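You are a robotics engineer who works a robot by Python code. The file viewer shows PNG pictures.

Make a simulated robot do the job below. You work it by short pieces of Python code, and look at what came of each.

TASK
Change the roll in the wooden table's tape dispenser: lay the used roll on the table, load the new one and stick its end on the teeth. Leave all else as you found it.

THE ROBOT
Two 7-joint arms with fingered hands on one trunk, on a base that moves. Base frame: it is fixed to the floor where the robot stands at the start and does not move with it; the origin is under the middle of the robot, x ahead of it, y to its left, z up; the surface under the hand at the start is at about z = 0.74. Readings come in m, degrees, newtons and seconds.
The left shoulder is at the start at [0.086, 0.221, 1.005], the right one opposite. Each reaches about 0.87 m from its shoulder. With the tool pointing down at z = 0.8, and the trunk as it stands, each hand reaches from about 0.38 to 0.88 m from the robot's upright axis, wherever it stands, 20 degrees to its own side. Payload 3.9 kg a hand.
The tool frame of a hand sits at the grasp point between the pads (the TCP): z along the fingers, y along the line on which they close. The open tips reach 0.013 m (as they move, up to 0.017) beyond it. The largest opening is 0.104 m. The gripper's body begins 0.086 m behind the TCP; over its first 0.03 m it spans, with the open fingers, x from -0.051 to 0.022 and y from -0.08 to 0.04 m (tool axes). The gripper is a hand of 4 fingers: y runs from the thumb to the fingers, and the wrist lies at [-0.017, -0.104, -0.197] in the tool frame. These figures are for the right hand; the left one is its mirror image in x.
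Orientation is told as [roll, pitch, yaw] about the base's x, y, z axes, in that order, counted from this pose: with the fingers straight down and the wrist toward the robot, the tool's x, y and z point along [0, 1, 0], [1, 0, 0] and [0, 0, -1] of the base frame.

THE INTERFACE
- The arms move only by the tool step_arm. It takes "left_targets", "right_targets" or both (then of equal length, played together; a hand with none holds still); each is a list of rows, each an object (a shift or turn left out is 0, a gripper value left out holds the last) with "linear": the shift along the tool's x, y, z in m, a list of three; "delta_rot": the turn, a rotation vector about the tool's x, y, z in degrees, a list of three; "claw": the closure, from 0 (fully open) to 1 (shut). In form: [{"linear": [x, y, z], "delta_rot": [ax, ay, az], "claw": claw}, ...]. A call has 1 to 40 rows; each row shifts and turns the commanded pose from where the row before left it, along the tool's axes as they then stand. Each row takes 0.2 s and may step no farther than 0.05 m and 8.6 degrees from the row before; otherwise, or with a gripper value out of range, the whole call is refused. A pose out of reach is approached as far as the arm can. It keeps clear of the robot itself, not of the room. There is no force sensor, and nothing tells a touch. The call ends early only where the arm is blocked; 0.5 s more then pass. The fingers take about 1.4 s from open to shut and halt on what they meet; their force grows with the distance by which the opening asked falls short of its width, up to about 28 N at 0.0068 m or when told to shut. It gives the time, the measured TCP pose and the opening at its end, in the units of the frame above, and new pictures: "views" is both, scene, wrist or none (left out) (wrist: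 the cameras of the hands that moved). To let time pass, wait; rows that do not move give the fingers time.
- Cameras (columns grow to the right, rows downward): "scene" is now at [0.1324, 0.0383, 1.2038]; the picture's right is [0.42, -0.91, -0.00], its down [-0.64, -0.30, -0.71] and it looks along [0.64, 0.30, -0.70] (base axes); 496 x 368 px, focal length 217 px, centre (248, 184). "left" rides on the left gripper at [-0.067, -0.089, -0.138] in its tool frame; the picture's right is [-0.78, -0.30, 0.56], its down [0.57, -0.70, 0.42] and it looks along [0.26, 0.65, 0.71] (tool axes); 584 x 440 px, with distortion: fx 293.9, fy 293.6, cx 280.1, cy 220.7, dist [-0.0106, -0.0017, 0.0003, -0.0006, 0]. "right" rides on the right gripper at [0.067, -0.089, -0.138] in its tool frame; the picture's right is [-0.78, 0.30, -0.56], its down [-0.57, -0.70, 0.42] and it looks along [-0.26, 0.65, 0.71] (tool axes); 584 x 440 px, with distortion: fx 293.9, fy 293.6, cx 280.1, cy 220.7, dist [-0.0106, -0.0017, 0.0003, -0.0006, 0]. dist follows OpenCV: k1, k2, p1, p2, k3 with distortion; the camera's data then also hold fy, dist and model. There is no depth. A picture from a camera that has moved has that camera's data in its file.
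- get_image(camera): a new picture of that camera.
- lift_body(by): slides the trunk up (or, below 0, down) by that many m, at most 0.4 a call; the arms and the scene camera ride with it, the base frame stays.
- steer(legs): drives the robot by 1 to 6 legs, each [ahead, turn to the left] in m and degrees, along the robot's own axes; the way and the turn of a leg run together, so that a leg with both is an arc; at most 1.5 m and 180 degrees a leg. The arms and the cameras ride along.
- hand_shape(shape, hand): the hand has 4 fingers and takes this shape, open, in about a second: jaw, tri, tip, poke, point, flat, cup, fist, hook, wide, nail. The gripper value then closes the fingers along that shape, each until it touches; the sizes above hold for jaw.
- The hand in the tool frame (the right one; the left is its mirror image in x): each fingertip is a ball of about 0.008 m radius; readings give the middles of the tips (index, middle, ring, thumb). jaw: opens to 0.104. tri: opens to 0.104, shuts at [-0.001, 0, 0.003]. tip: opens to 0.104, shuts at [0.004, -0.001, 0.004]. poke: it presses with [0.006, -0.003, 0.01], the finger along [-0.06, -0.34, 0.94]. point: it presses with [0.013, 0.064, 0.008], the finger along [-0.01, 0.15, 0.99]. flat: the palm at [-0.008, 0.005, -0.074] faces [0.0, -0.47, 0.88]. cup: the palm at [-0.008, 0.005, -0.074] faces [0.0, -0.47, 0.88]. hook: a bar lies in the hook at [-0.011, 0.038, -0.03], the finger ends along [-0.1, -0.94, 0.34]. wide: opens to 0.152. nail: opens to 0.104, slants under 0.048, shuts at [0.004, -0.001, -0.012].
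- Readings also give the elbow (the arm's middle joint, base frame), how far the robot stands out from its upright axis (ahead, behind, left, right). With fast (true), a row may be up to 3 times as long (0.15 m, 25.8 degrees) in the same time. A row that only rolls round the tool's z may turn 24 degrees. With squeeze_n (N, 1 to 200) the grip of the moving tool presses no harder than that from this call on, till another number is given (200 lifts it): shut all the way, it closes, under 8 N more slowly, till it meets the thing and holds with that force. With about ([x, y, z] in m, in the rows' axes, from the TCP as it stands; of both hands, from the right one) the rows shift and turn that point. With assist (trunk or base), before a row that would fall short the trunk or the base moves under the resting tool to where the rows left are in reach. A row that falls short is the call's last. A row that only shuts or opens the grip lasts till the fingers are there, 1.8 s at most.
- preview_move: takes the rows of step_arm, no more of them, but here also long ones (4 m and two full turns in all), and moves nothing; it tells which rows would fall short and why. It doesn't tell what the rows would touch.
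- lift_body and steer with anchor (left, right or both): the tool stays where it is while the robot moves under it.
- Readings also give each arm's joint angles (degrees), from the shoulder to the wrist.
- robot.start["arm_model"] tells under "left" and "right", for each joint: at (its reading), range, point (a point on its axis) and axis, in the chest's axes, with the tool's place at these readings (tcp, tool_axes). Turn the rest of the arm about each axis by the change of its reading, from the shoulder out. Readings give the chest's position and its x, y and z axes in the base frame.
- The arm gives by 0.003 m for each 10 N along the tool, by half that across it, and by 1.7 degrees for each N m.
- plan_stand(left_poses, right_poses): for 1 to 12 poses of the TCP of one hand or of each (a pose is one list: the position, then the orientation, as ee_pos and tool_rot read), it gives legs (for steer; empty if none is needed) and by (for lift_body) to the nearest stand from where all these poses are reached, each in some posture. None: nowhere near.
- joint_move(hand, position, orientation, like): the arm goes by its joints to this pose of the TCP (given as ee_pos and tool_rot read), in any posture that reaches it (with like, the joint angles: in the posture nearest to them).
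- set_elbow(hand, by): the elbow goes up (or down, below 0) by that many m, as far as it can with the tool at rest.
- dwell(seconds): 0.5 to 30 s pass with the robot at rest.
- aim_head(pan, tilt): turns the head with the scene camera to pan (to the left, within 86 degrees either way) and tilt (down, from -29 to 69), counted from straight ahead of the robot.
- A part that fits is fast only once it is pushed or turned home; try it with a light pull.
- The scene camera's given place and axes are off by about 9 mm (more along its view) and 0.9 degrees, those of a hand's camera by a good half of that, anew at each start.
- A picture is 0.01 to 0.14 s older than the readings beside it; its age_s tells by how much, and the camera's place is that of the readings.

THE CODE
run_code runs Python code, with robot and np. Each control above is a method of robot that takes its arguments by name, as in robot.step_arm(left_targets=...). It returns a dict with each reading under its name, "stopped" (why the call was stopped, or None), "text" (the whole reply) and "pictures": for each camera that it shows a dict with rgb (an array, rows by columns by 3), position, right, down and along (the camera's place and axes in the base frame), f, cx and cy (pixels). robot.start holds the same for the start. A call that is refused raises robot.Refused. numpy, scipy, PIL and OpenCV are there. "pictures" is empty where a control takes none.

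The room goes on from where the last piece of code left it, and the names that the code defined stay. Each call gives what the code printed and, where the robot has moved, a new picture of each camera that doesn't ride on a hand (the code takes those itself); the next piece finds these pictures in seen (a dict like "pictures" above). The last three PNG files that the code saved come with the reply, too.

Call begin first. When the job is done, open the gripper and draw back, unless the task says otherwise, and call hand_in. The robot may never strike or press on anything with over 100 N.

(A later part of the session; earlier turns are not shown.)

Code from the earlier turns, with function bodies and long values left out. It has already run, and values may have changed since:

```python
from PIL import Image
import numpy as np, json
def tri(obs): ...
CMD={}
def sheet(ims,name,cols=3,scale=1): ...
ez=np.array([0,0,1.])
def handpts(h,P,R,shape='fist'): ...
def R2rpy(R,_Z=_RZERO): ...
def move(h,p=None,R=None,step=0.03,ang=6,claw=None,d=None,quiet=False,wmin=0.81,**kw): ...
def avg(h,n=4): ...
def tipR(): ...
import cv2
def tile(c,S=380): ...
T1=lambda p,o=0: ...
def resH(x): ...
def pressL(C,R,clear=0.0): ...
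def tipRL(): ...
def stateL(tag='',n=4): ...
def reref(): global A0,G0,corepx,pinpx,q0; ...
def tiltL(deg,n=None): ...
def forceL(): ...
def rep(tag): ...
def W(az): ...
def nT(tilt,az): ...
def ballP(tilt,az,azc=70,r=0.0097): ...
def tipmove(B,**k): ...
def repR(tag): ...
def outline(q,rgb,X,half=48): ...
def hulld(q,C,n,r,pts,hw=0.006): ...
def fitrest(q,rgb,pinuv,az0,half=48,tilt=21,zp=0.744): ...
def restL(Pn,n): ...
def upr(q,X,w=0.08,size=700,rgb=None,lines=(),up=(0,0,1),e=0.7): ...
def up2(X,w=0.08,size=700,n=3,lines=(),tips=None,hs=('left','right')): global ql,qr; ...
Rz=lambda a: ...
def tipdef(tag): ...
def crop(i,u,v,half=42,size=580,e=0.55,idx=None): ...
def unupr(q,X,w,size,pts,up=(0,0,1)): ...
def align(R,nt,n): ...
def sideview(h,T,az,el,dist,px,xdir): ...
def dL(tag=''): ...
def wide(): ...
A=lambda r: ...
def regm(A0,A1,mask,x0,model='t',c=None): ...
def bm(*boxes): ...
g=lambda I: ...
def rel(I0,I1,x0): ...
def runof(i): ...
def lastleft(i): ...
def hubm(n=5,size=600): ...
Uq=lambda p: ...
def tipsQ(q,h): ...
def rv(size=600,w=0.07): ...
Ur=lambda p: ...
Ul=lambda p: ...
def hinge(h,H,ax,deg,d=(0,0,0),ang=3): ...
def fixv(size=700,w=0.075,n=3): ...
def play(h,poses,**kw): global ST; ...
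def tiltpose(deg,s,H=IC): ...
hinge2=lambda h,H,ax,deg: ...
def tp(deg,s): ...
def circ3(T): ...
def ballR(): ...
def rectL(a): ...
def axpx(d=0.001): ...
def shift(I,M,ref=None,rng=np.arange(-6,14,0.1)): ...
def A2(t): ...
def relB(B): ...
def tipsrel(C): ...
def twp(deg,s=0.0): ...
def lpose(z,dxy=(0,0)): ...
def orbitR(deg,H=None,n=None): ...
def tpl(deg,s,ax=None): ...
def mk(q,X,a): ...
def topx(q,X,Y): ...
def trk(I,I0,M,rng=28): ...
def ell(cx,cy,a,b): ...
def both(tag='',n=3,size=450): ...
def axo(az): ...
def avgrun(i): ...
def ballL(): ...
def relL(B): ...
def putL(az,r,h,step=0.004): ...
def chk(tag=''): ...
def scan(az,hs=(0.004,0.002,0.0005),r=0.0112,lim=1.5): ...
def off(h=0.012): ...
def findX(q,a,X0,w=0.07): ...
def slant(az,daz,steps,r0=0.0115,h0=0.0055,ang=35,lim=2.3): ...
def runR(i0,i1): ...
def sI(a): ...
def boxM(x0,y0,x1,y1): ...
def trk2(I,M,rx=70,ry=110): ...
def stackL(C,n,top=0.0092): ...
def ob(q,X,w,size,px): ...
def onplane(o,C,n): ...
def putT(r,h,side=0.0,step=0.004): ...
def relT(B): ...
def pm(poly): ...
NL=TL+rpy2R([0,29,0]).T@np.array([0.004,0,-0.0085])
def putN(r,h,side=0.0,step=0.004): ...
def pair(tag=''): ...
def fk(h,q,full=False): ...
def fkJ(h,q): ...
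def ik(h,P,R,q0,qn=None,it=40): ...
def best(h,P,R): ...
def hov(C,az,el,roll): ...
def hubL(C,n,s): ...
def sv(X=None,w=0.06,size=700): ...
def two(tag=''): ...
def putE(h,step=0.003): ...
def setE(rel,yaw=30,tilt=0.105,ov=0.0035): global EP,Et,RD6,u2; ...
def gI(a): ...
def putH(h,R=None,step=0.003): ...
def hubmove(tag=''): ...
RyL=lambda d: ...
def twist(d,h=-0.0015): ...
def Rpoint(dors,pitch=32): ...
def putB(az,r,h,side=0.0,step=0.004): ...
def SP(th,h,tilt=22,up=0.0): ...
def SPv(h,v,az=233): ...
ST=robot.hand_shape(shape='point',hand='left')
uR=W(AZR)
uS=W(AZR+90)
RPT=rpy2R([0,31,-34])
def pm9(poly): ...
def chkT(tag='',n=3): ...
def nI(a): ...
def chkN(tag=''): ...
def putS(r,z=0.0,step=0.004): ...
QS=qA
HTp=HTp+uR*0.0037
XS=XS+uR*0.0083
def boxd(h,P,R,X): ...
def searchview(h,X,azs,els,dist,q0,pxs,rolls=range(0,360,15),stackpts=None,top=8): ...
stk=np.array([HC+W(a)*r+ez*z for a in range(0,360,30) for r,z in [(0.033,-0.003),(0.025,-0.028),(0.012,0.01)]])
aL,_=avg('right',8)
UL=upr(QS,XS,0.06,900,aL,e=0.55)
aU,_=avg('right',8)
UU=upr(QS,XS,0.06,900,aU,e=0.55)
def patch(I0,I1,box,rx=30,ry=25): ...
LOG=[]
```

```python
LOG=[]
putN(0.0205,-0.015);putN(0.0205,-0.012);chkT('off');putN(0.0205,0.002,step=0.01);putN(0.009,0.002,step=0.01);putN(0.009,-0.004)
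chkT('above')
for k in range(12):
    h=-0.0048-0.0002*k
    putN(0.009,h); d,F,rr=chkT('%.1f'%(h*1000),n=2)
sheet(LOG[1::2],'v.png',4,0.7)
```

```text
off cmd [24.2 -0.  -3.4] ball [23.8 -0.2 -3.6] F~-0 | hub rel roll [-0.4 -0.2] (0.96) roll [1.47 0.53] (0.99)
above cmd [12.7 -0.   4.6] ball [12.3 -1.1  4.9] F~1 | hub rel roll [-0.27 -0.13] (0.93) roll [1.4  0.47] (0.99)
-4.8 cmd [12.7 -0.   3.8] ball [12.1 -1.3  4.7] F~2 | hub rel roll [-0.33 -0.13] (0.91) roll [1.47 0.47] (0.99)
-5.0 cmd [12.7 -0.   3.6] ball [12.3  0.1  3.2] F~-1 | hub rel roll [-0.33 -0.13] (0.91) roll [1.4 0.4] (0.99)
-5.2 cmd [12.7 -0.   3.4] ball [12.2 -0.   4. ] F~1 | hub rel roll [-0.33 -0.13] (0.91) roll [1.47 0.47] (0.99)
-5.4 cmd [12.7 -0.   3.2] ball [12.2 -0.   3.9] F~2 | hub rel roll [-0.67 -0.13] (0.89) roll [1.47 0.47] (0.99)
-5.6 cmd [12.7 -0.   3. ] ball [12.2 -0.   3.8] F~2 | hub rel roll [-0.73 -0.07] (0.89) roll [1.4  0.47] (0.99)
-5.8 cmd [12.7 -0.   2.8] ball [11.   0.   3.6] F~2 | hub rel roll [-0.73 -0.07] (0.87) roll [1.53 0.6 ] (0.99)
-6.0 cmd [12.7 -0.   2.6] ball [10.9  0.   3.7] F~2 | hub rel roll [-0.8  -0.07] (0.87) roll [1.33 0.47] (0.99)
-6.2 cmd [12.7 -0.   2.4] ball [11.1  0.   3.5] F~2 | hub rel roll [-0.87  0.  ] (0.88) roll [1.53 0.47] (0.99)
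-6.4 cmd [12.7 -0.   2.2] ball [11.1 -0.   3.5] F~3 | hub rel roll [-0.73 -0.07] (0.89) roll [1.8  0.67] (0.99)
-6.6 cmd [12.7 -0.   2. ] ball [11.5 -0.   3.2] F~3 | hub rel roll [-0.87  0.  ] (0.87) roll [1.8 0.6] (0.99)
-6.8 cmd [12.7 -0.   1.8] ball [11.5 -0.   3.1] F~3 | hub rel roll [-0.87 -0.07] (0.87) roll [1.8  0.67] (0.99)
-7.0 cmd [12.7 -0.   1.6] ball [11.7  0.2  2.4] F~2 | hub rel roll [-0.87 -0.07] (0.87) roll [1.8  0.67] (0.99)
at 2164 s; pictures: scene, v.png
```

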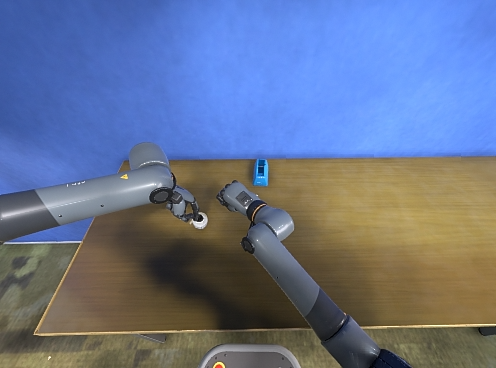

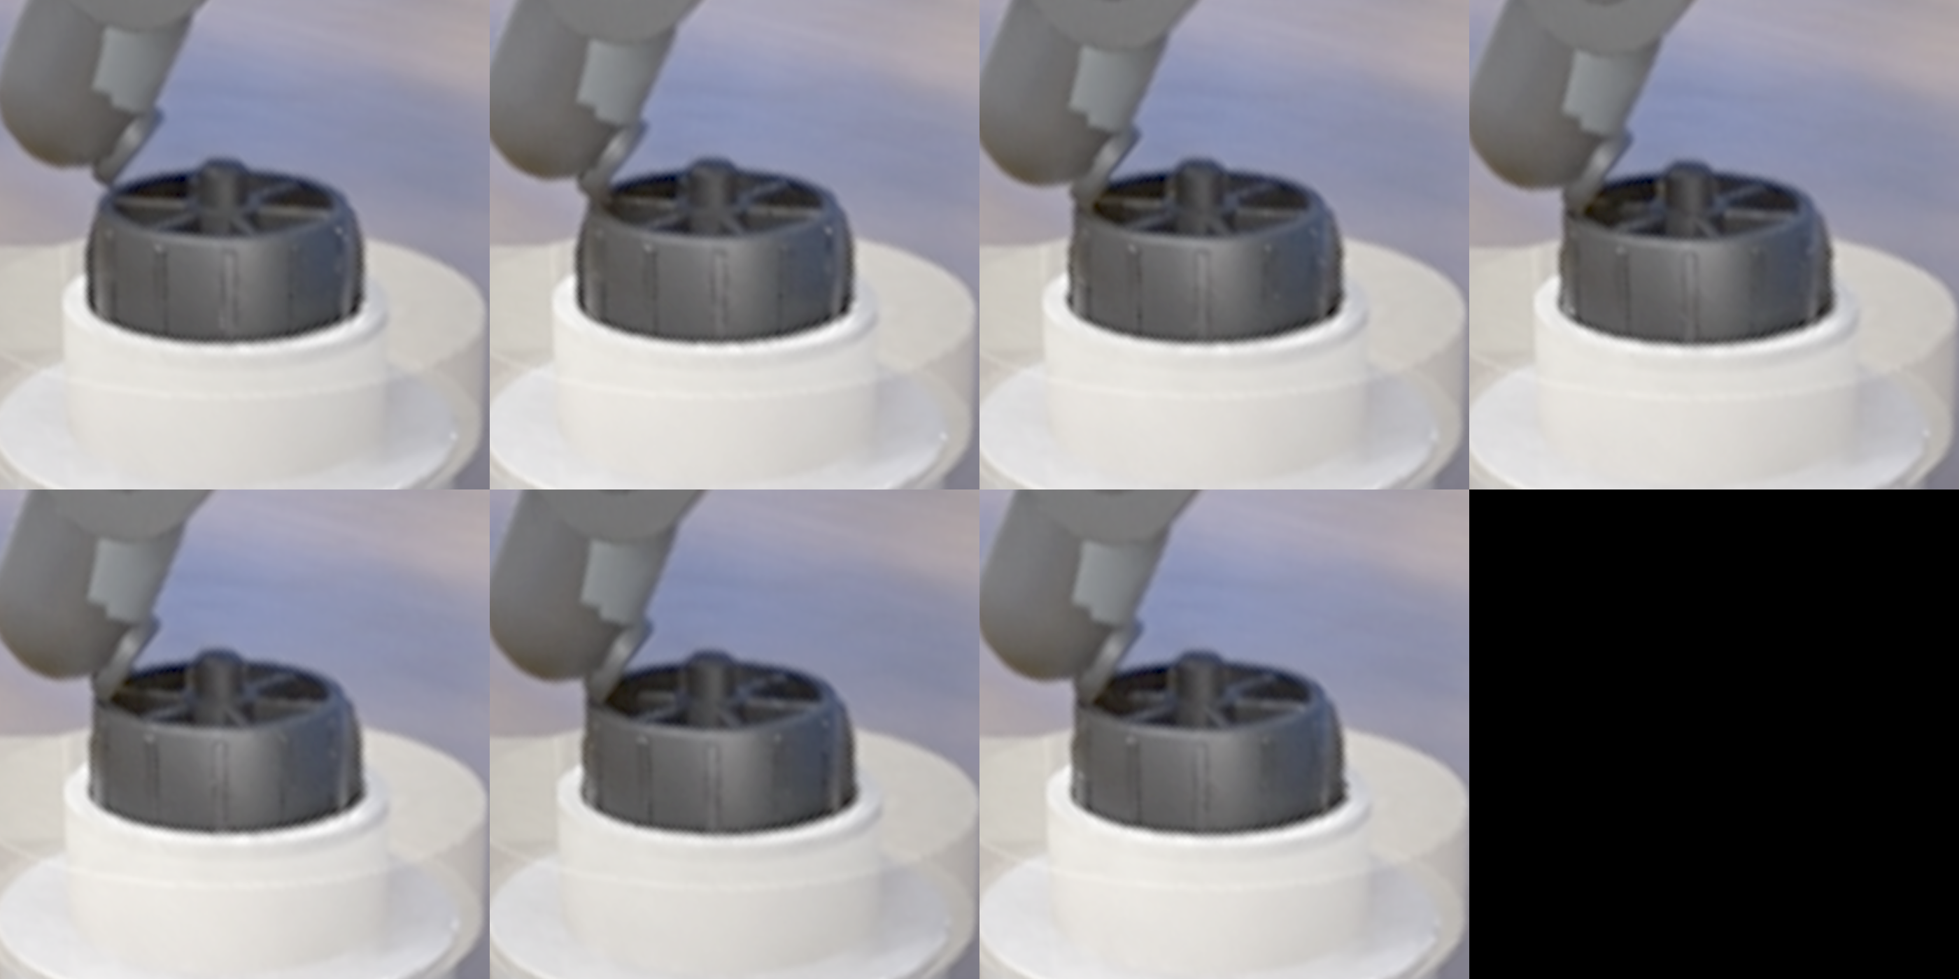

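```python
LOG=[]
def edgepush(r0,s0,hs=(-0.0055,-0.007,-0.0085,-0.010),comp=0.4):
    putN(r0,0.003,s0,step=0.01);putN(r0,-0.003,s0);chkT('above %.1f %.1f'%(r0*1000,s0*1000),n=2)
    for h in hs:
        putN(r0+comp*max(0,-0.0055-h),h,s0); d,F,rr=chkT('%.1f'%(h*1000),n=2)
        if d>0.8: print('moved');return True
    for h in hs[-2::-1]: putN(r0+comp*max(0,-0.0055-h),h,s0)
    putN(r0,-0.003,s0);putN(r0,0.003,s0,step=0.01);return False
putN(0.009,-0.005);putN(0.009,0.003)
mv=edgepush(-0.001,0.0098)
sheet(LOG,'v.png',5,0.55)
```

```text
above -1.0 9.8 cmd [2.7 9.8 5.6] ball [2.5 8.8 5.7] F~0 | hub rel roll [-0.07  0.07] (0.55) roll [1.67 0.4 ] (0.99)
-5.5 cmd [2.7 9.8 3.1] ball [2.2 9.7 3.1] F~-0 | hub rel roll [2.87 0.4 ] (0.41) roll [1.73 0.47] (0.98)
-7.0 cmd [3.3 9.8 1.6] ball [2.4 9.6 2.6] F~2 | hub rel roll [2.73 0.27] (0.42) roll [1.87 0.67] (0.99)
-8.5 cmd [3.9 9.8 0.1] ball [2.3 9.6 2.2] F~5 | hub rel roll [2.67 0.33] (0.43) roll [2.   0.73] (0.99)
-10.0 cmd [ 4.5  9.8 -1.4] ball [1.2 9.9 3.7] F~12 | hub rel roll [2.33 0.27] (0.43) roll [2.2 0.8] (0.99)
at 2171 s; pictures: scene, v.png
```

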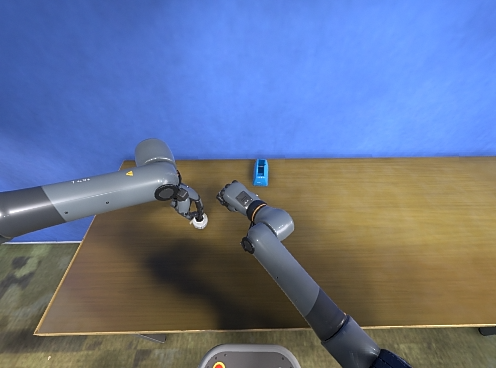

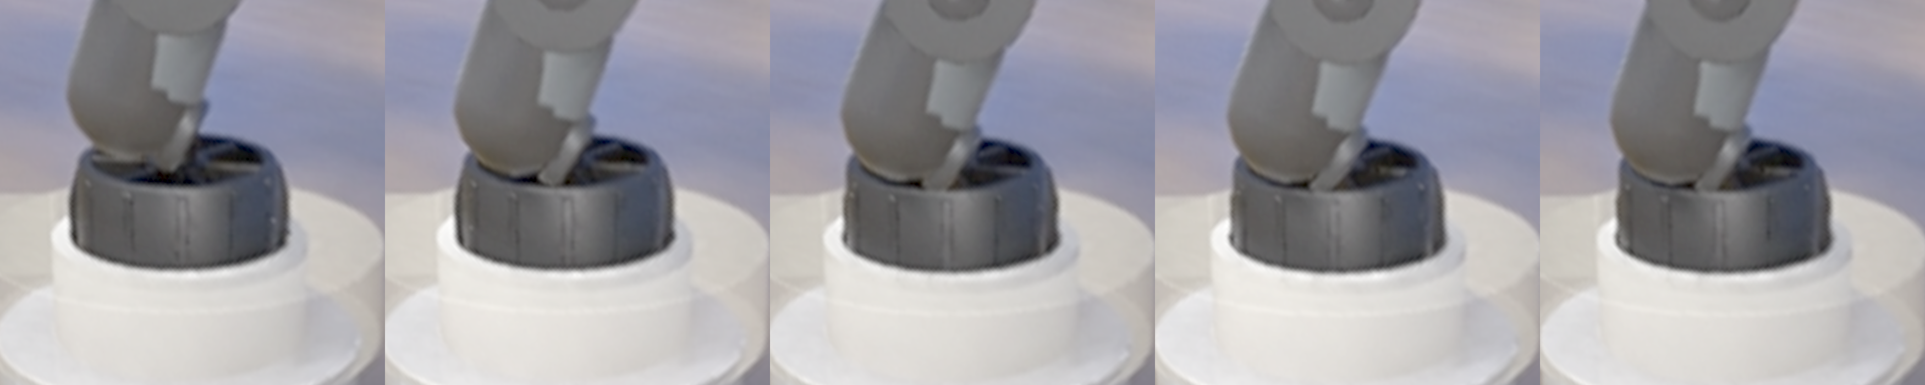

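```python
LOG=[]
putN(0.0,0.006,0.0,step=0.01);putN(0.05,0.006,0,step=0.02);putN(0.05,-0.035,0,step=0.01)
chkT('near table')
print('nail z',(CMD['left'][0]+CMD['left'][1]@NL))
for h in (-0.0385,-0.040,-0.0415):
    putN(0.05,h);chkT('%.1f'%(h*1000))
sheet(LOG,'v.png',4,0.7)
```

```text
near table cmd [ 53.7  -0.  -26.4] ball [ 52.8   0.1 -27.2] F~-2 | hub rel roll [-0.47 -0.13] (0.98) roll [1.93 0.53] (0.99)
nail z [0.5942 0.1896 0.7436]
-38.5 cmd [ 53.7  -0.  -29.9] ball [ 53.5  -0.1 -30. ] F~-0 | hub rel roll [-0.47 -0.13] (0.98) roll [1.93 0.53] (0.99)
-40.0 cmd [ 53.7  -0.  -31.4] ball [ 53.    0.4 -30.3] F~2 | hub rel roll [-0.47 -0.13] (0.98) roll [1.93 0.6 ] (0.99)
-41.5 cmd [ 53.7  -0.  -32.9] ball [ 51.4   0.3 -29.8] F~7 | hub rel roll [-0.33 -0.13] (0.98) roll [2.13 0.67] (0.99)
at 2176 s; pictures: scene, v.png
```

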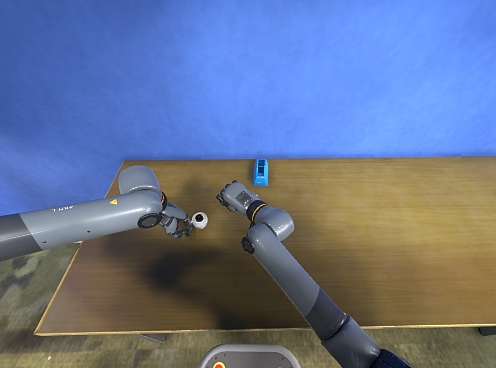

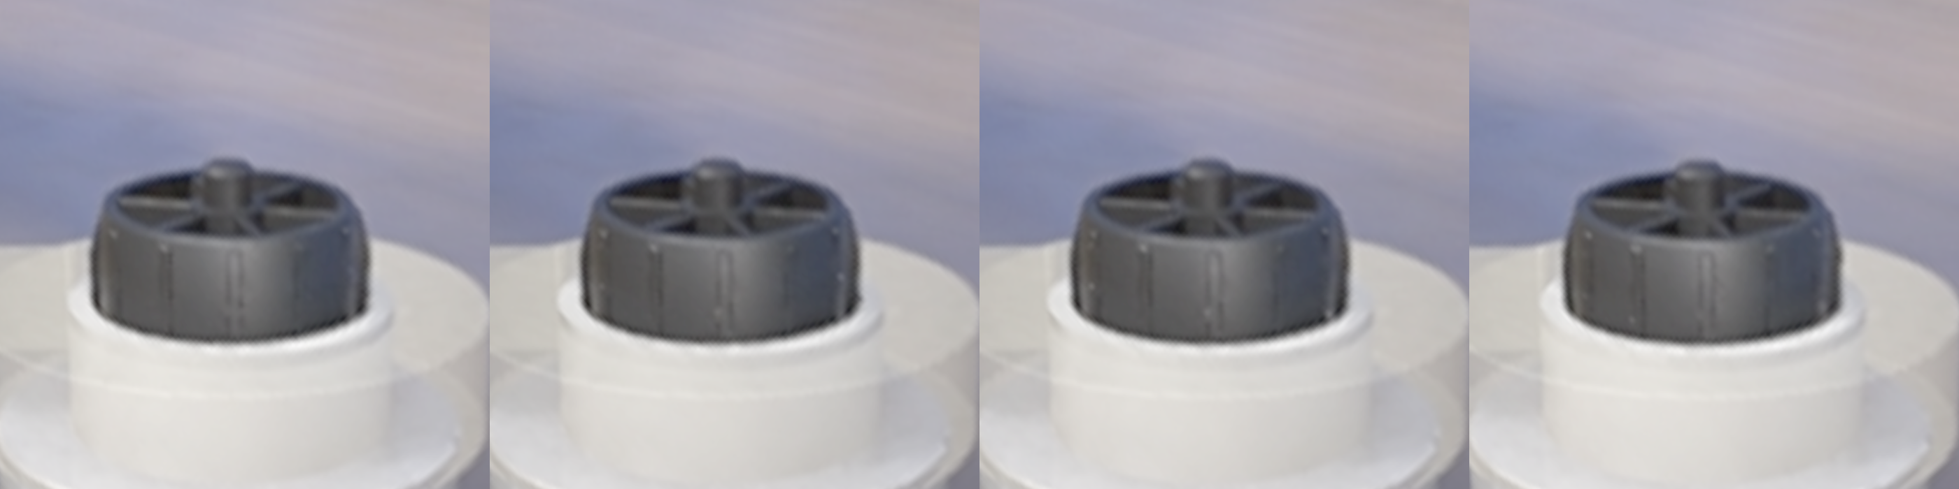

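```python
putN(0.05,-0.03);putN(0.05,0.03,step=0.02)
move('left',[0.55,0.36,0.96],RPT)
HC=HTp+uR*(-0.002)+uS*0.001;HC[2]=0.767
res=searchview('right',HC,range(235,301,15),(62,70,78),0.085,ST['right_joint angles'],[(60,120),(60,220),(70,340)],rolls=range(0,360,10),stackpts=stk)
seen_={}
for r in sorted(res,key=lambda r:-r[0]):
    k=(r[1],r[2])
    if k in seen_: continue
    seen_[k]=r;print(r[1:5],'marg %.0f'%r[0],np.round(r[5],3),np.round(R2rpy(r[6])),np.round(r[7]),np.round(r[8],2),'low',handpts('right',r[5],r[6])[:,2].min().round(3))
```

```text
left pos [0.5492 0.3607 0.9593] rpy [  0.1  30.9 -33.7] gap 0.0957 err mm [-0.8  0.7 -0.7] deg 0.28 q [46.7, 107.1, -47.2, 128.2, 102.9, -73.1, 3.2] elbow [0.2452, 0.4961, 1.2394] chest z 1.1467 
(265, 62, (60, 120), 110) marg 35 [0.615 0.275 0.795] [-60.  29. 163.] [  78.   12. -104.   66.  -25.   23.   -1.] [ 0.5  -0.19  1.08] low 0.757
(280, 62, (60, 120), 100) marg 33 [0.605 0.272 0.797] [-58.  25. 170.] [ 65.  10. -82.  57. -55.  44.   8.] [ 0.47 -0.19  1.03] low 0.762
(295, 62, (60, 120), 110) marg 28 [0.561 0.249 0.795] [ -60.   29. -167.] [ 54.   5. -62.  54. -78.  71.  -8.] [ 0.45 -0.19  0.98] low 0.757
(250, 62, (60, 120), 110) marg 28 [0.646 0.277 0.795] [-60.  29. 148.] [  47.    5.  -65.   81.   54.  -44. -112.] [ 0.43 -0.19  0.96] low 0.757
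(235, 62, (60, 120), 110) marg 14 [0.676 0.27  0.795] [-60.  29. 133.] [  34.   -9.  -52.   75.   27.  -50. -106.] [ 0.37 -0.14  0.92] low 0.757
at 2180 s; pictures: scene
```

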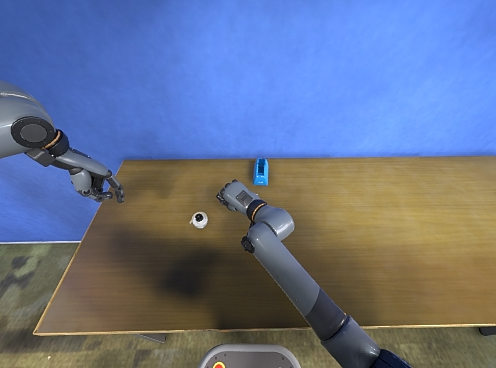

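```python
res=searchview('left',HC,range(75,241,15),(25,62,70),0.085,ST['left_joint angles'],[(510,120),(510,220),(500,340)],rolls=range(0,360,10),stackpts=stk)
seen_={}
for r in sorted(res,key=lambda r:-r[0]):
    k=(r[1],r[2])
    if k in seen_: continue
    seen_[k]=r;print(r[1:5],'marg %.0f'%r[0],np.round(r[5],3),np.round(R2rpy(r[6])),np.round(r[7]),np.round(r[8],2),'low',handpts('left',r[5],r[6])[:,2].min().round(3))
```

```text
(90, 25, (510, 120), 320) marg 63 [0.736 0.089 0.825] [  54.  -30. -115.] [ 45.  58. -80.  81.  15.  45.  -1.] [0.39 0.43 1.04] low 0.784
(105, 25, (510, 220), 310) marg 56 [0.7   0.08  0.842] [  63.  -28. -124.] [ 41.  61. -78.  88.  13.  48.  -9.] [0.37 0.44 1.05] low 0.798
(135, 25, (510, 120), 330) marg 51 [0.76  0.194 0.808] [ 44. -33. -61.] [  2.  36. -26.  93. -32.   3.  28.] [0.24 0.38 0.91] low 0.769
(120, 25, (510, 220), 340) marg 50 [0.753 0.136 0.81 ] [ 35. -44. -79.] [ 33.  61. -69.  94.  44.  28.  -8.] [0.34 0.45 1.03] low 0.768
(150, 25, (500, 340), 0) marg 50 [0.749 0.183 0.81 ] [  3. -59. -29.] [ -1.  32. -25.  94.  17.  16.  10.] [0.22 0.36 0.89] low 0.77
(195, 25, (510, 120), 230) marg 48 [0.733 0.1   0.84 ] [106.  33. -54.] [ 36.  42. -80.  96. -46. -65. -12.] [0.38 0.37 0.97] low 0.764
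(90, 62, (510, 220), 310) marg 48 [0.677 0.04  0.77 ] [  36.   -1. -131.] [  48.   51.  -62.   96.  112.  -49. -112.] [0.41 0.4  1.04] low 0.76
(180, 25, (500, 340), 340) marg 48 [0.731 0.205 0.83 ] [ 34. -53. -34.] [ 25.  63. -68.  96. -74. -53. 121.] [0.31 0.46 1.02] low 0.783
(75, 62, (510, 220), 310) marg 47 [0.645 0.034 0.77 ] [  36.   -1. -146.] [  49.   49.  -61.   94.  117.  -60. -124.] [0.42 0.39 1.04] low 0.76
(165, 25, (510, 220), 340) marg 47 [0.736 0.225 0.81 ] [ 35. -44. -34.] [ 24.  65. -66.  97. -66. -46. 112.] [0.31 0.46 1.02] low 0.768
(210, 25, (510, 220), 240) marg 45 [0.749 0.125 0.812] [ 88.  30. -51.] [ 40.  39. -79.  95. -28. -70.  -6.] [0.39 0.36 0.97] low 0.767
(105, 62, (510, 220), 310) marg 45 [0.707 0.055 0.77 ] [  36.   -1. -116.] [ 47.  54. -64.  99. 102. -37. -96.] [0.41 0.41 1.05] low 0.76
(225, 25, (500, 340), 260) marg 44 [0.755 0.154 0.798] [ 69.  11. -43.] [ 41.  42. -77.  96. -19. -71.  18.] [0.4  0.37 0.99] low 0.767
(195, 62, (510, 120), 270) marg 44 [0.765 0.194 0.793] [ 57.  20. -48.] [ 43.  49. -73. 100.   2. -65.   7.] [0.4  0.4  1.02] low 0.761
(135, 62, (510, 120), 320) marg 44 [0.772 0.165 0.771] [ 40.   4. -67.] [ 40.  56. -69. 100.  19. -33.   1.] [0.38 0.43 1.03] low 0.757
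(120, 62, (510, 120), 320) marg 44 [0.768 0.13  0.771] [ 40.   4. -82.] [ 42.  56. -68. 100.  37. -26. -24.] [0.38 0.42 1.03] low 0.757
(150, 62, (510, 120), 320) marg 43 [0.766 0.2   0.771] [ 40.   4. -52.] [ 40.  57. -69. 101.  10. -43.  18.] [0.37 0.43 1.03] low 0.757
(165, 62, (510, 220), 310) marg 43 [0.763 0.168 0.77 ] [ 36.  -1. -56.] [ 39.  57. -69. 101.  10. -35.  20.] [0.37 0.43 1.03] low 0.76
(180, 62, (510, 120), 270) marg 42 [0.769 0.16  0.793] [ 57.  20. -63.] [ 42.  51. -72. 102.   2. -53.  -2.] [0.39 0.4  1.02] low 0.761
(210, 62, (510, 220), 290) marg 42 [0.745 0.224 0.774] [ 42.   6. -29.] [ 42.  53. -72. 102.   6. -66.  35.] [0.39 0.42 1.02] low 0.758
(225, 62, (510, 220), 290) marg 37 [0.725 0.25  0.774] [ 42.   6. -14.] [ 42.  53. -72. 102.   8. -78.  44.] [0.39 0.41 1.02] low 0.758
(240, 25, (500, 340), 260) marg 32 [0.752 0.185 0.798] [ 69.  11. -28.] [ 43.  38. -77.  91. -14. -83.  23.] [0.41 0.35 0.98] low 0.767
(240, 62, (510, 220), 290) marg 25 [0.698 0.27  0.774] [42.  6.  1.] [ 43.  52. -72. 102.  12. -90.  54.] [0.39 0.41 1.02] low 0.758
(75, 25, (510, 220), 240) marg 22 [0.532 0.105 0.812] [ 88.  30. 174.] [ 41.  62. -61.  94. 142. -84. 140.] [0.37 0.45 1.05] low 0.767
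at 2180 s; pictures: none, as the robot has not moved
```

```python
RSV=(CMD['right'][0].copy(),CMD['right'][1].copy())
move('right',d=[0,0,0.06],quiet=True);move('right',d=[-0.01,-0.10,0.0])
ST=robot.hand_shape(shape='fist',hand='left')
r=seen_[(135,25)];P1,R1=r[5],r[6]
P1=HC+Rz(11)@(P1-HC);R1=Rz(11)@R1
move('left',[0.66,0.30,0.94],R1,quiet=True);move('left',P1+ez*0.08,R1);move('left',P1+ez*0.005,R1,step=0.015)
a,q=avg('left',6);print(q['position'],np.linalg.norm(q['position']-HC))
Image.fromarray(np.hstack([upr(q,HC,0.06,1000,a,e=0.55),cv2.resize(a.astype(np.uint8),(1000,1000))[:, :]])).save('v.png')
```

```text
right pos [ 0.6972 -0.017   0.851 ] rpy [-16.8 -42.2  55.5] gap 0.0 err mm [2.  2.1 0.6] deg 0.23 q [4.4, 27.8, -34.9, 114.7, 22.7, -19.8, -9.7] elbow [0.2465, -0.3409, 0.8871] chest z 1.1463 
left pos [0.7512 0.2181 0.8892] rpy [ 44.7 -33.  -49.6] gap 0.0 err mm [-0.4  0.9  0.7] deg 0.27 q [65.7, 79.6, -104.8, 108.1, -53.8, -43.8, 110.5] elbow [0.3604, 0.4744, 1.1613] chest z 1.1484 
left pos [0.7517 0.218  0.8123] rpy [ 44.8 -33.1 -49.6] gap 0.0 err mm [ 0.1  0.8 -1.2] deg 0.31 q [60.2, 70.5, -106.7, 97.4, -60.1, -48.5, 116.8] elbow [0.3834, 0.4587, 1.1174] chest z 1.1461 
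[0.5725 0.2027 0.807 ] 0.08703911559019896
at 2190 s; pictures: scene, v.png
```

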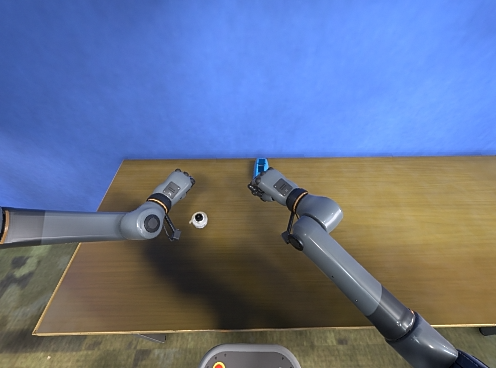

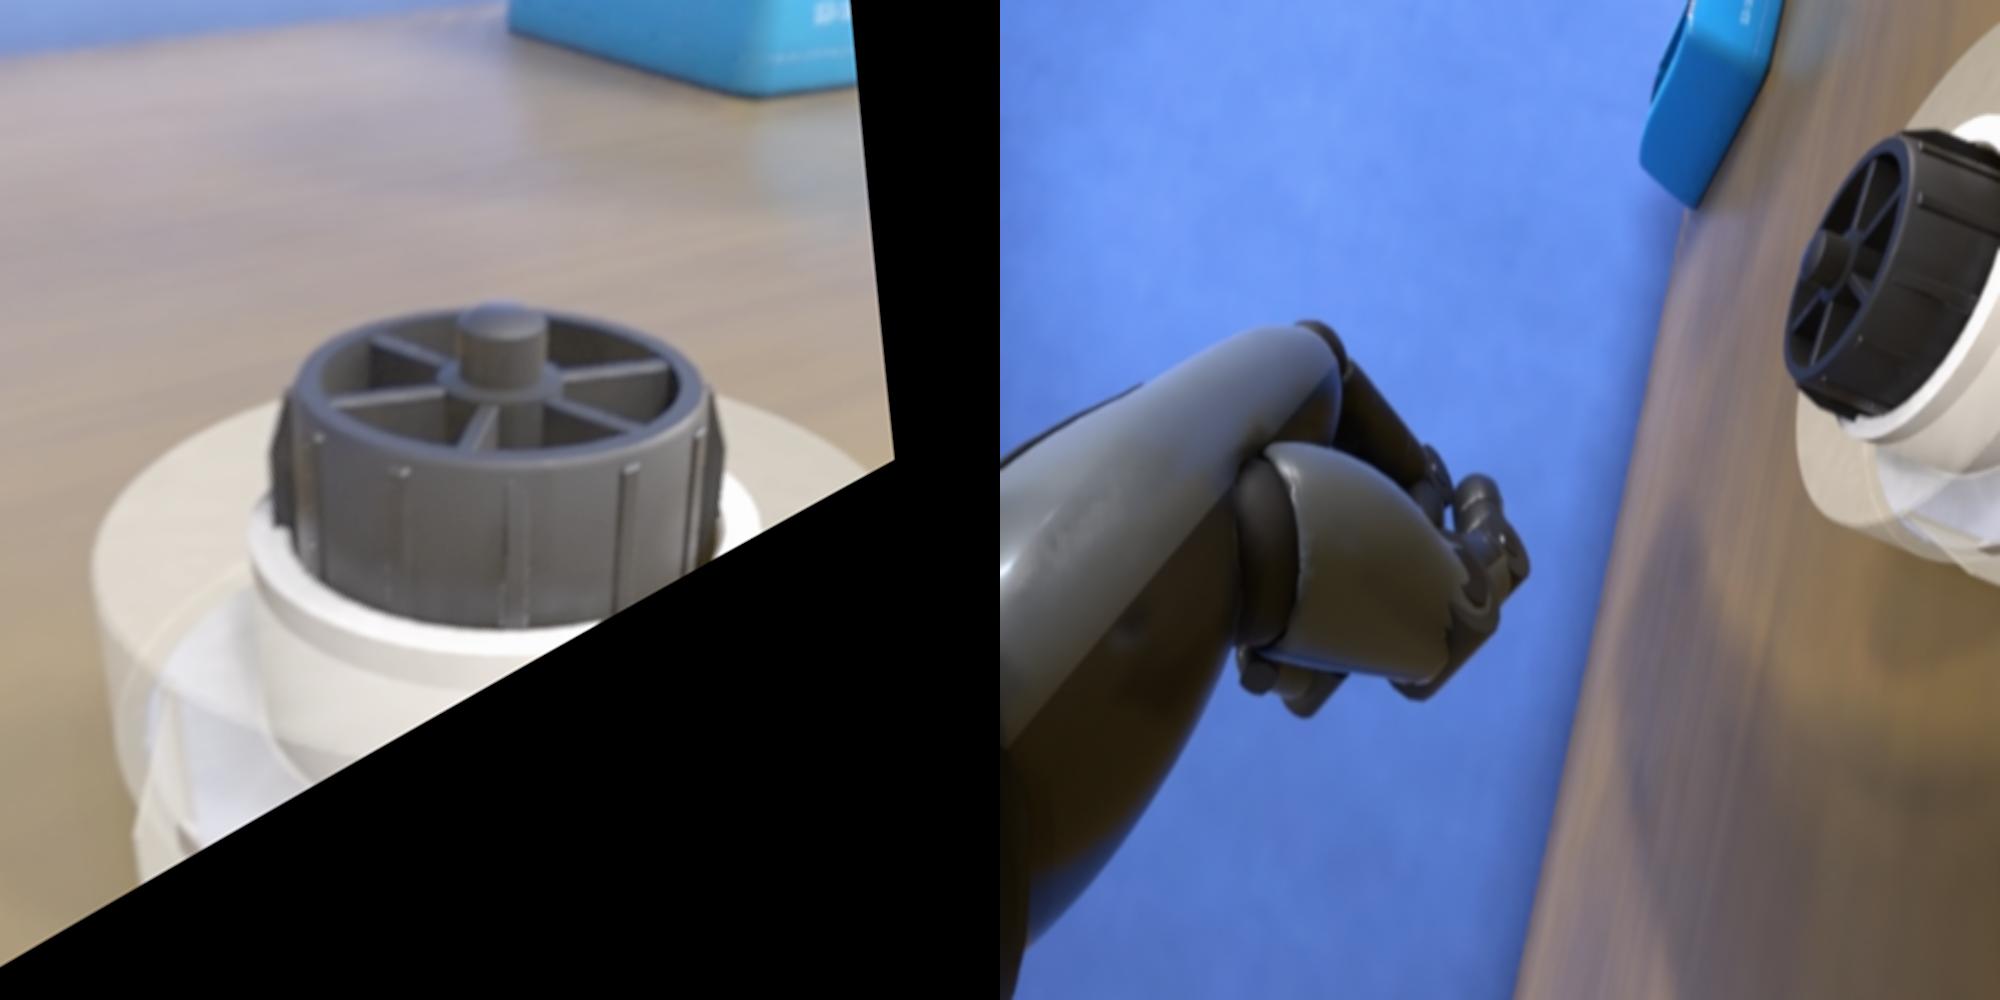

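```python
Image.fromarray(upr(q,HC,0.04,1000,a,e=0.5)).save('v0.png')
res=searchview('left',HC,[120,135,150],(55,),0.085,ST['left_joint angles'],[(480,220),(480,140)],rolls=range(0,360,10),stackpts=stk)
for r in sorted(res,key=lambda r:-r[0])[:8]:
    print(r[1:5],'marg %.0f'%r[0],np.round(r[5],3),np.round(R2rpy(r[6])),np.round(r[7]),np.round(r[8],2),'low',handpts('left',r[5],r[6])[:,2].min().round(3))
```

```text
(120, 55, (480, 140), 320) marg 58 [0.761 0.127 0.771] [ 39.  -1. -83.] [ 58.  60. -89.  85. -55.   6.  82.] [0.41 0.42 1.09] low 0.76
(135, 55, (480, 140), 270) marg 44 [0.726 0.071 0.795] [  59.   18. -107.] [  72.   60. -103.   94.  -82.   -3.   81.] [0.44 0.41 1.14] low 0.763
(150, 55, (480, 140), 320) marg 40 [0.761 0.194 0.771] [ 39.  -1. -53.] [  68.   64. -107.  100.   -8.  -31.   61.] [0.42 0.43 1.13] low 0.76
(150, 55, (480, 140), 310) marg 40 [0.764 0.175 0.779] [ 44.   2. -61.] [  69.   63. -107.  100.  -12.  -30.   55.] [0.42 0.42 1.13] low 0.765
(135, 55, (480, 140), 280) marg 40 [0.739 0.087 0.794] [  56.   14. -100.] [  73.   60. -107.   94.  -65.   -7.   74.] [0.44 0.41 1.14] low 0.766
(150, 55, (480, 140), 300) marg 39 [0.764 0.155 0.786] [ 48.   5. -69.] [  69.   62. -108.  100.  -15.  -28.   49.] [0.43 0.42 1.13] low 0.767
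(135, 55, (480, 140), 260) marg 39 [0.71  0.057 0.794] [  62.   24. -114.] [  78.   59. -108.   96. -105.   -3.   99.] [0.45 0.4  1.16] low 0.758
(150, 55, (480, 140), 290) marg 39 [0.761 0.135 0.791] [ 53.   9. -77.] [  70.   61. -108.  100.  -19.  -26.   44.] [0.43 0.42 1.13] low 0.768
at 2190 s; pictures: v0.png
```

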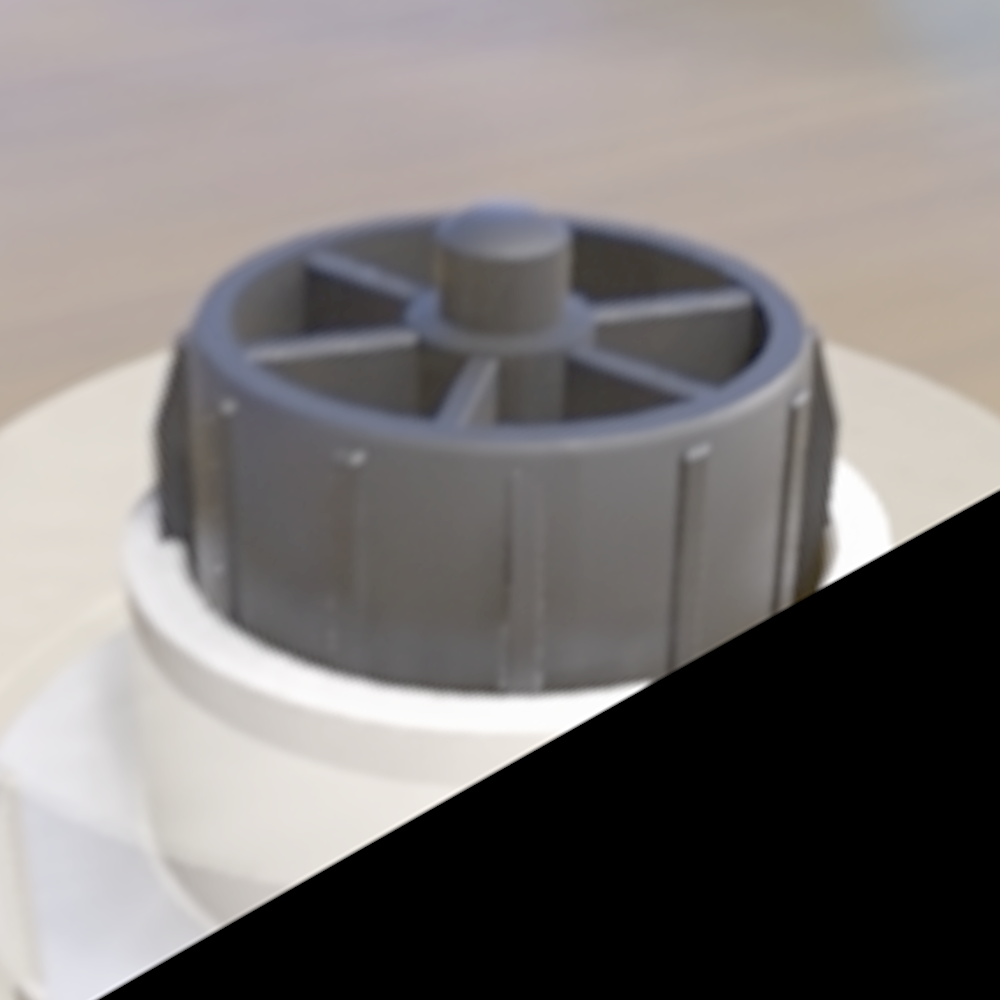

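```python
qL1=q;aL1=a;PLV=(CMD['left'][0].copy(),CMD['left'][1].copy())
move('right',RSV[0]+ez*0.06,RSV[1],quiet=True);move('right',RSV[0],RSV[1],step=0.015)
aR,qR=avg('right',4)
Image.fromarray(upr(qR,HC,0.04,1000,aR,e=0.5)).save('v.png')
chkT('back')
```

```text
right pos [0.7045 0.0819 0.7928] rpy [-16.8 -42.2  55.4] gap 0.0 err mm [-0.7  1.   2.4] deg 0.14 q [6.5, 8.6, -39.6, 96.3, 10.1, -14.9, -12.0] elbow [0.2564, -0.2474, 0.8622] chest z 1.146 
back cmd [-118.   -86.3   61.9] ball [-117.9  -86.2   61. ] F~-2 | hub rel roll [-0.33 -0.07] (0.99) roll [1.27 1.13] (0.96)
at 2192 s; pictures: scene, v.png
```

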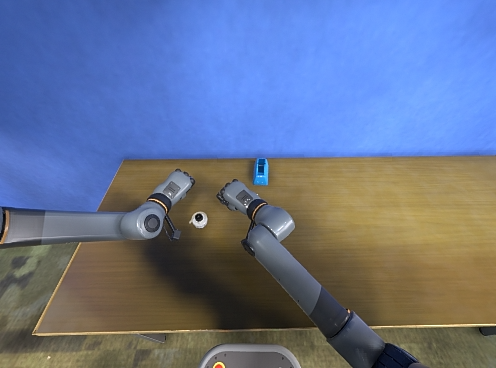

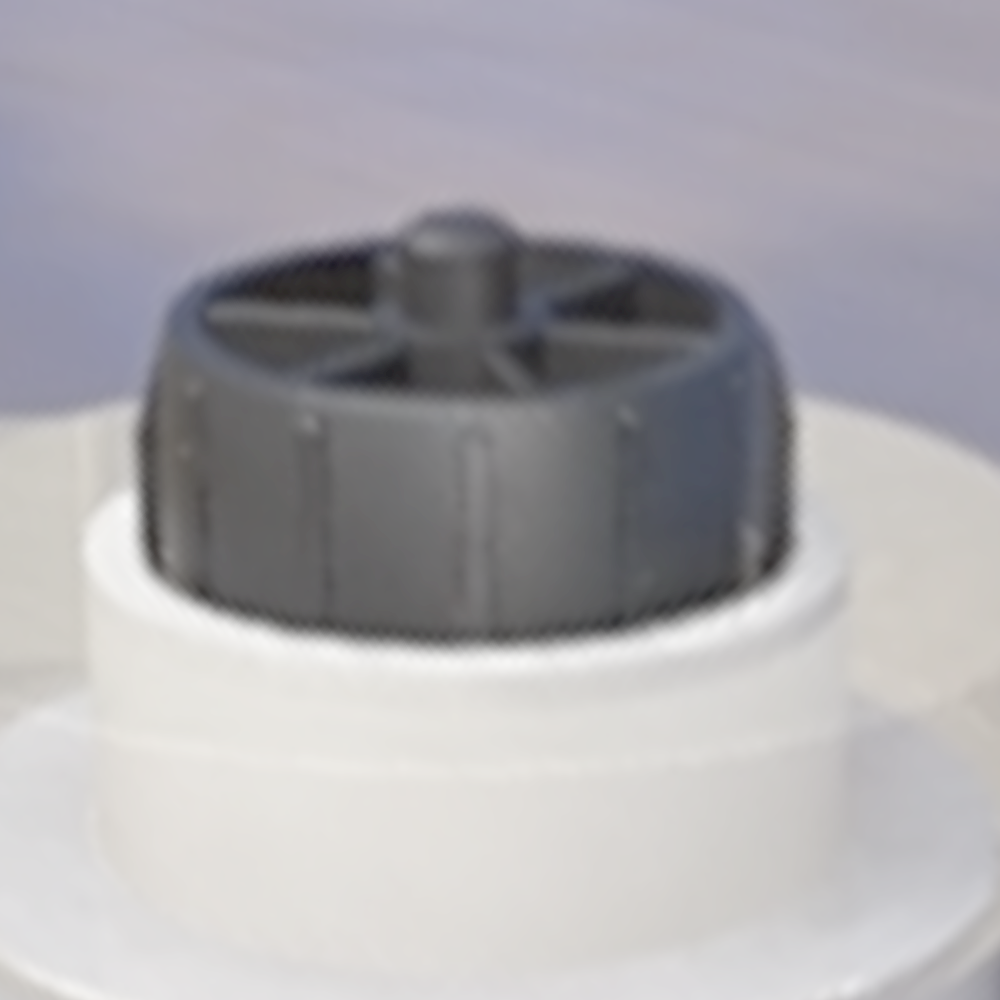

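```python
uL=unupr(qL1,HC,0.04,1000,[(500,322)])[0];uRr=unupr(qR,HC,0.04,1000,[(462,320)])[0]
X,e=tri([(qL1,*uL),(qR,*uRr)]);print(X,e,relT(X))
move('left',d=[0,0,0.09],quiet=True)
move('left',[0.62,0.24,0.92],RPT)
ST=robot.hand_shape(shape='point',hand='left')
print(ST['left_joint angles'])
```

```text
[0.6356 0.1604 0.7749] [0.0004, 0.0004] [-0.6  1.1 -3.7]
left pos [0.6196 0.2414 0.9184] rpy [ -0.1  31.2 -34. ] gap 0.0 err mm [-0.4  1.4 -1.6] deg 0.22 q [109.2, 78.8, -116.4, 119.0, 102.4, -58.1, 18.4] elbow [0.3748, 0.4339, 1.2809] chest z 1.147 
[109.1, 78.7, -116.5, 118.9, 102.3, -58.1, 18.5]
at 2198 s; pictures: scene
```

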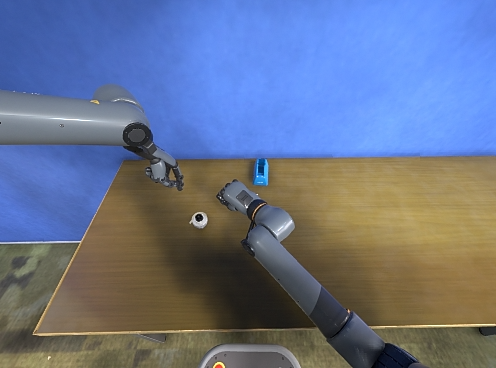

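```python
ST=robot.set_elbow(hand='left',by=-0.08)
LOG=[]
r0,s0=-0.002,-0.0083
putN(r0,0.03,s0,step=0.02);putN(r0,-0.003,s0,step=0.008);chkT('above')
aa,qq=avg('left',3);im=upr(qq,HC+ez*0.008,0.06,700,aa,e=0.55)
LOG.append(im)
sheet(LOG,'v.png',2,1)
```

```text
above cmd [ 1.7 -8.3  5.6] ball [ 2.1 -7.2  5.6] F~-0 | hub rel roll [-0.27  0.07] (0.93) roll [1.2 1. ] (0.99)
at 2202 s; pictures: scene, v.png
```

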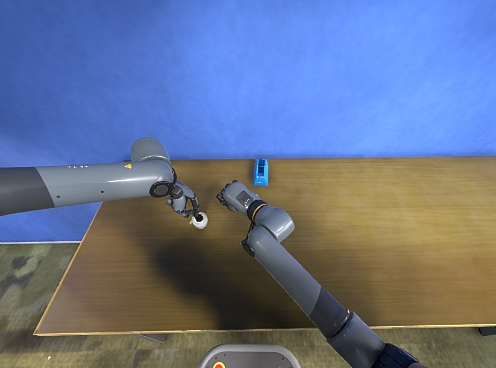

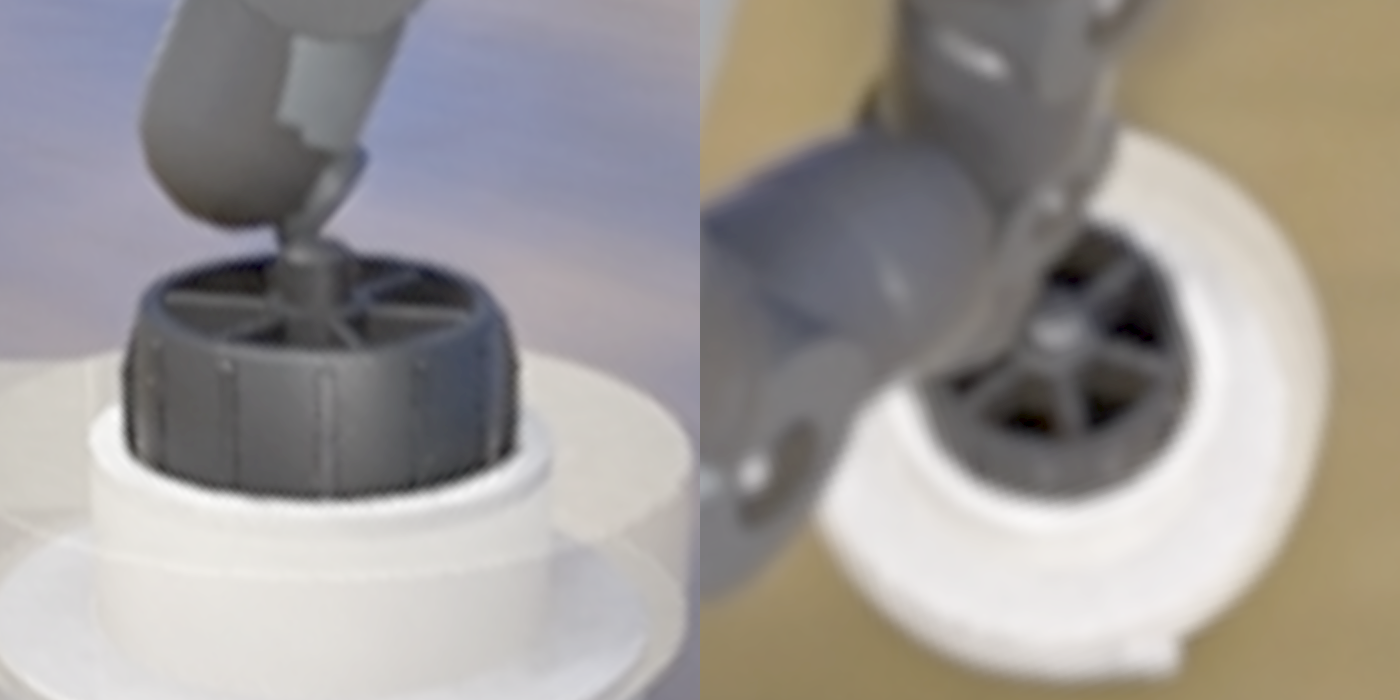

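```python
LOG=[]
def tap(r0,s0,hc,up=0.012,beyond=0.005,comp=0.2,chk=True):
    putN(r0,hc+up,s0,step=0.01)
    putN(r0+comp*beyond,hc-beyond,s0,step=0.05)
    if chk: chkT('down',n=2)
    putN(r0,hc+0.003,s0,step=0.004)
    return chkT('up',n=2)
tap(-0.0025,s0,-0.0055)
sheet(LOG,'v.png',2,1)
```

```text
down cmd [ 2.2 -8.3 -1.9] ball [ 2.8 -8.8 -2.2] F~-1 | hub rel roll [-0.2   6.93] (0.72) roll [ 2.  -1.2] (0.97)
up cmd [ 1.2 -8.3  6.1] ball [ 0.7 -8.8  5.5] F~-1 | hub rel roll [0.33 6.27] (0.66) roll [1.   1.07] (0.97)
at 2205 s; pictures: scene, v.png
```

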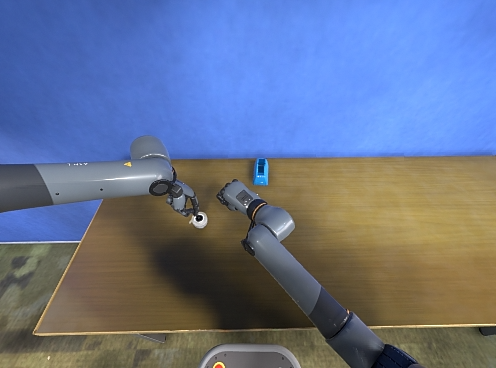

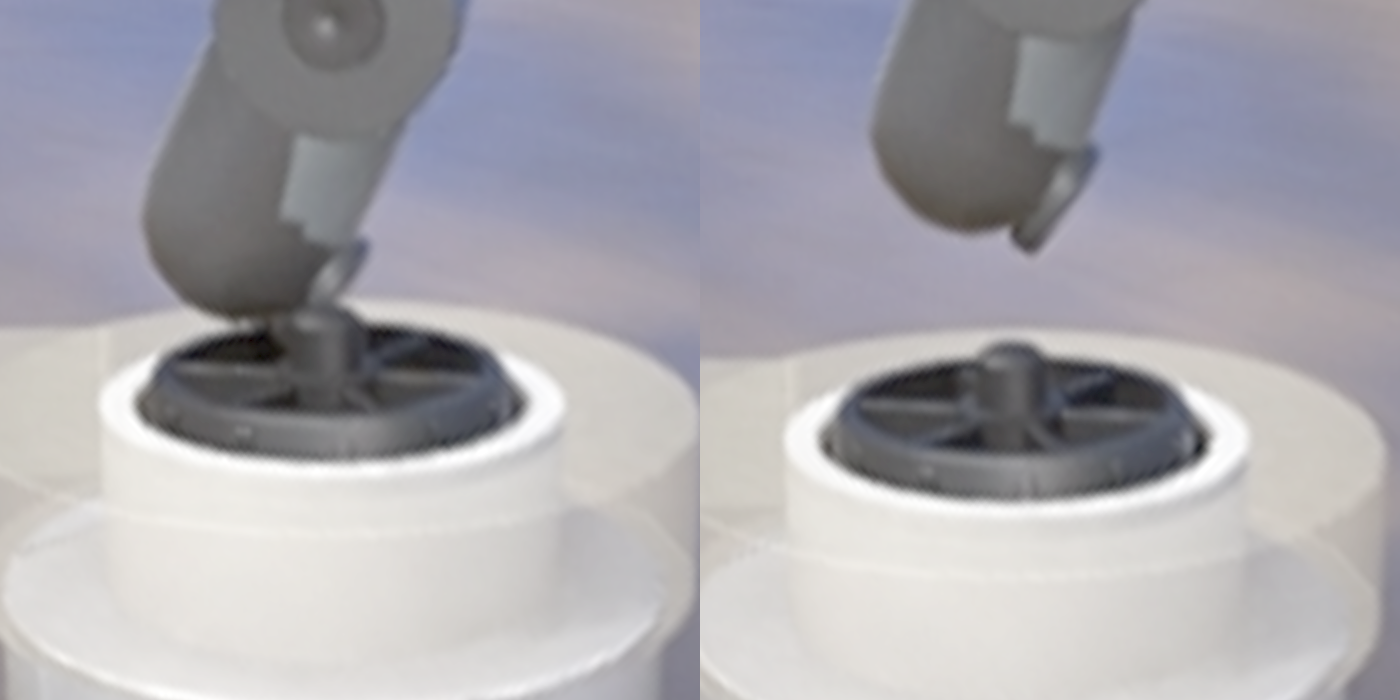

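```python
putN(-0.0025,0.006,s0,step=0.01);putN(0.019,0.006,0.001,step=0.02);putN(0.019,-0.012,0.001)
def Z(n=4,w=0.04):
    a,q=avg('right',n);return upr(QS,XS+np.array([0,0,-0.003]),w,700,a,e=0.5)
i0=Z()
putN(0.019,-0.0145,0.001);putN(0.019,-0.0158,0.001);i1=Z();chkT('touch')
putN(0.019,-0.012,0.001);i2=Z()
sheet([i0,i1,i2],'v.png',3,0.95)
```

```text
touch cmd [22.7  1.  -7.2] ball [22.4 -0.4 -6.4] F~2 | hub rel roll [0.6  6.27] (0.69) roll [0.93 1.07] (0.98)
at 2209 s; pictures: scene, v.png
```

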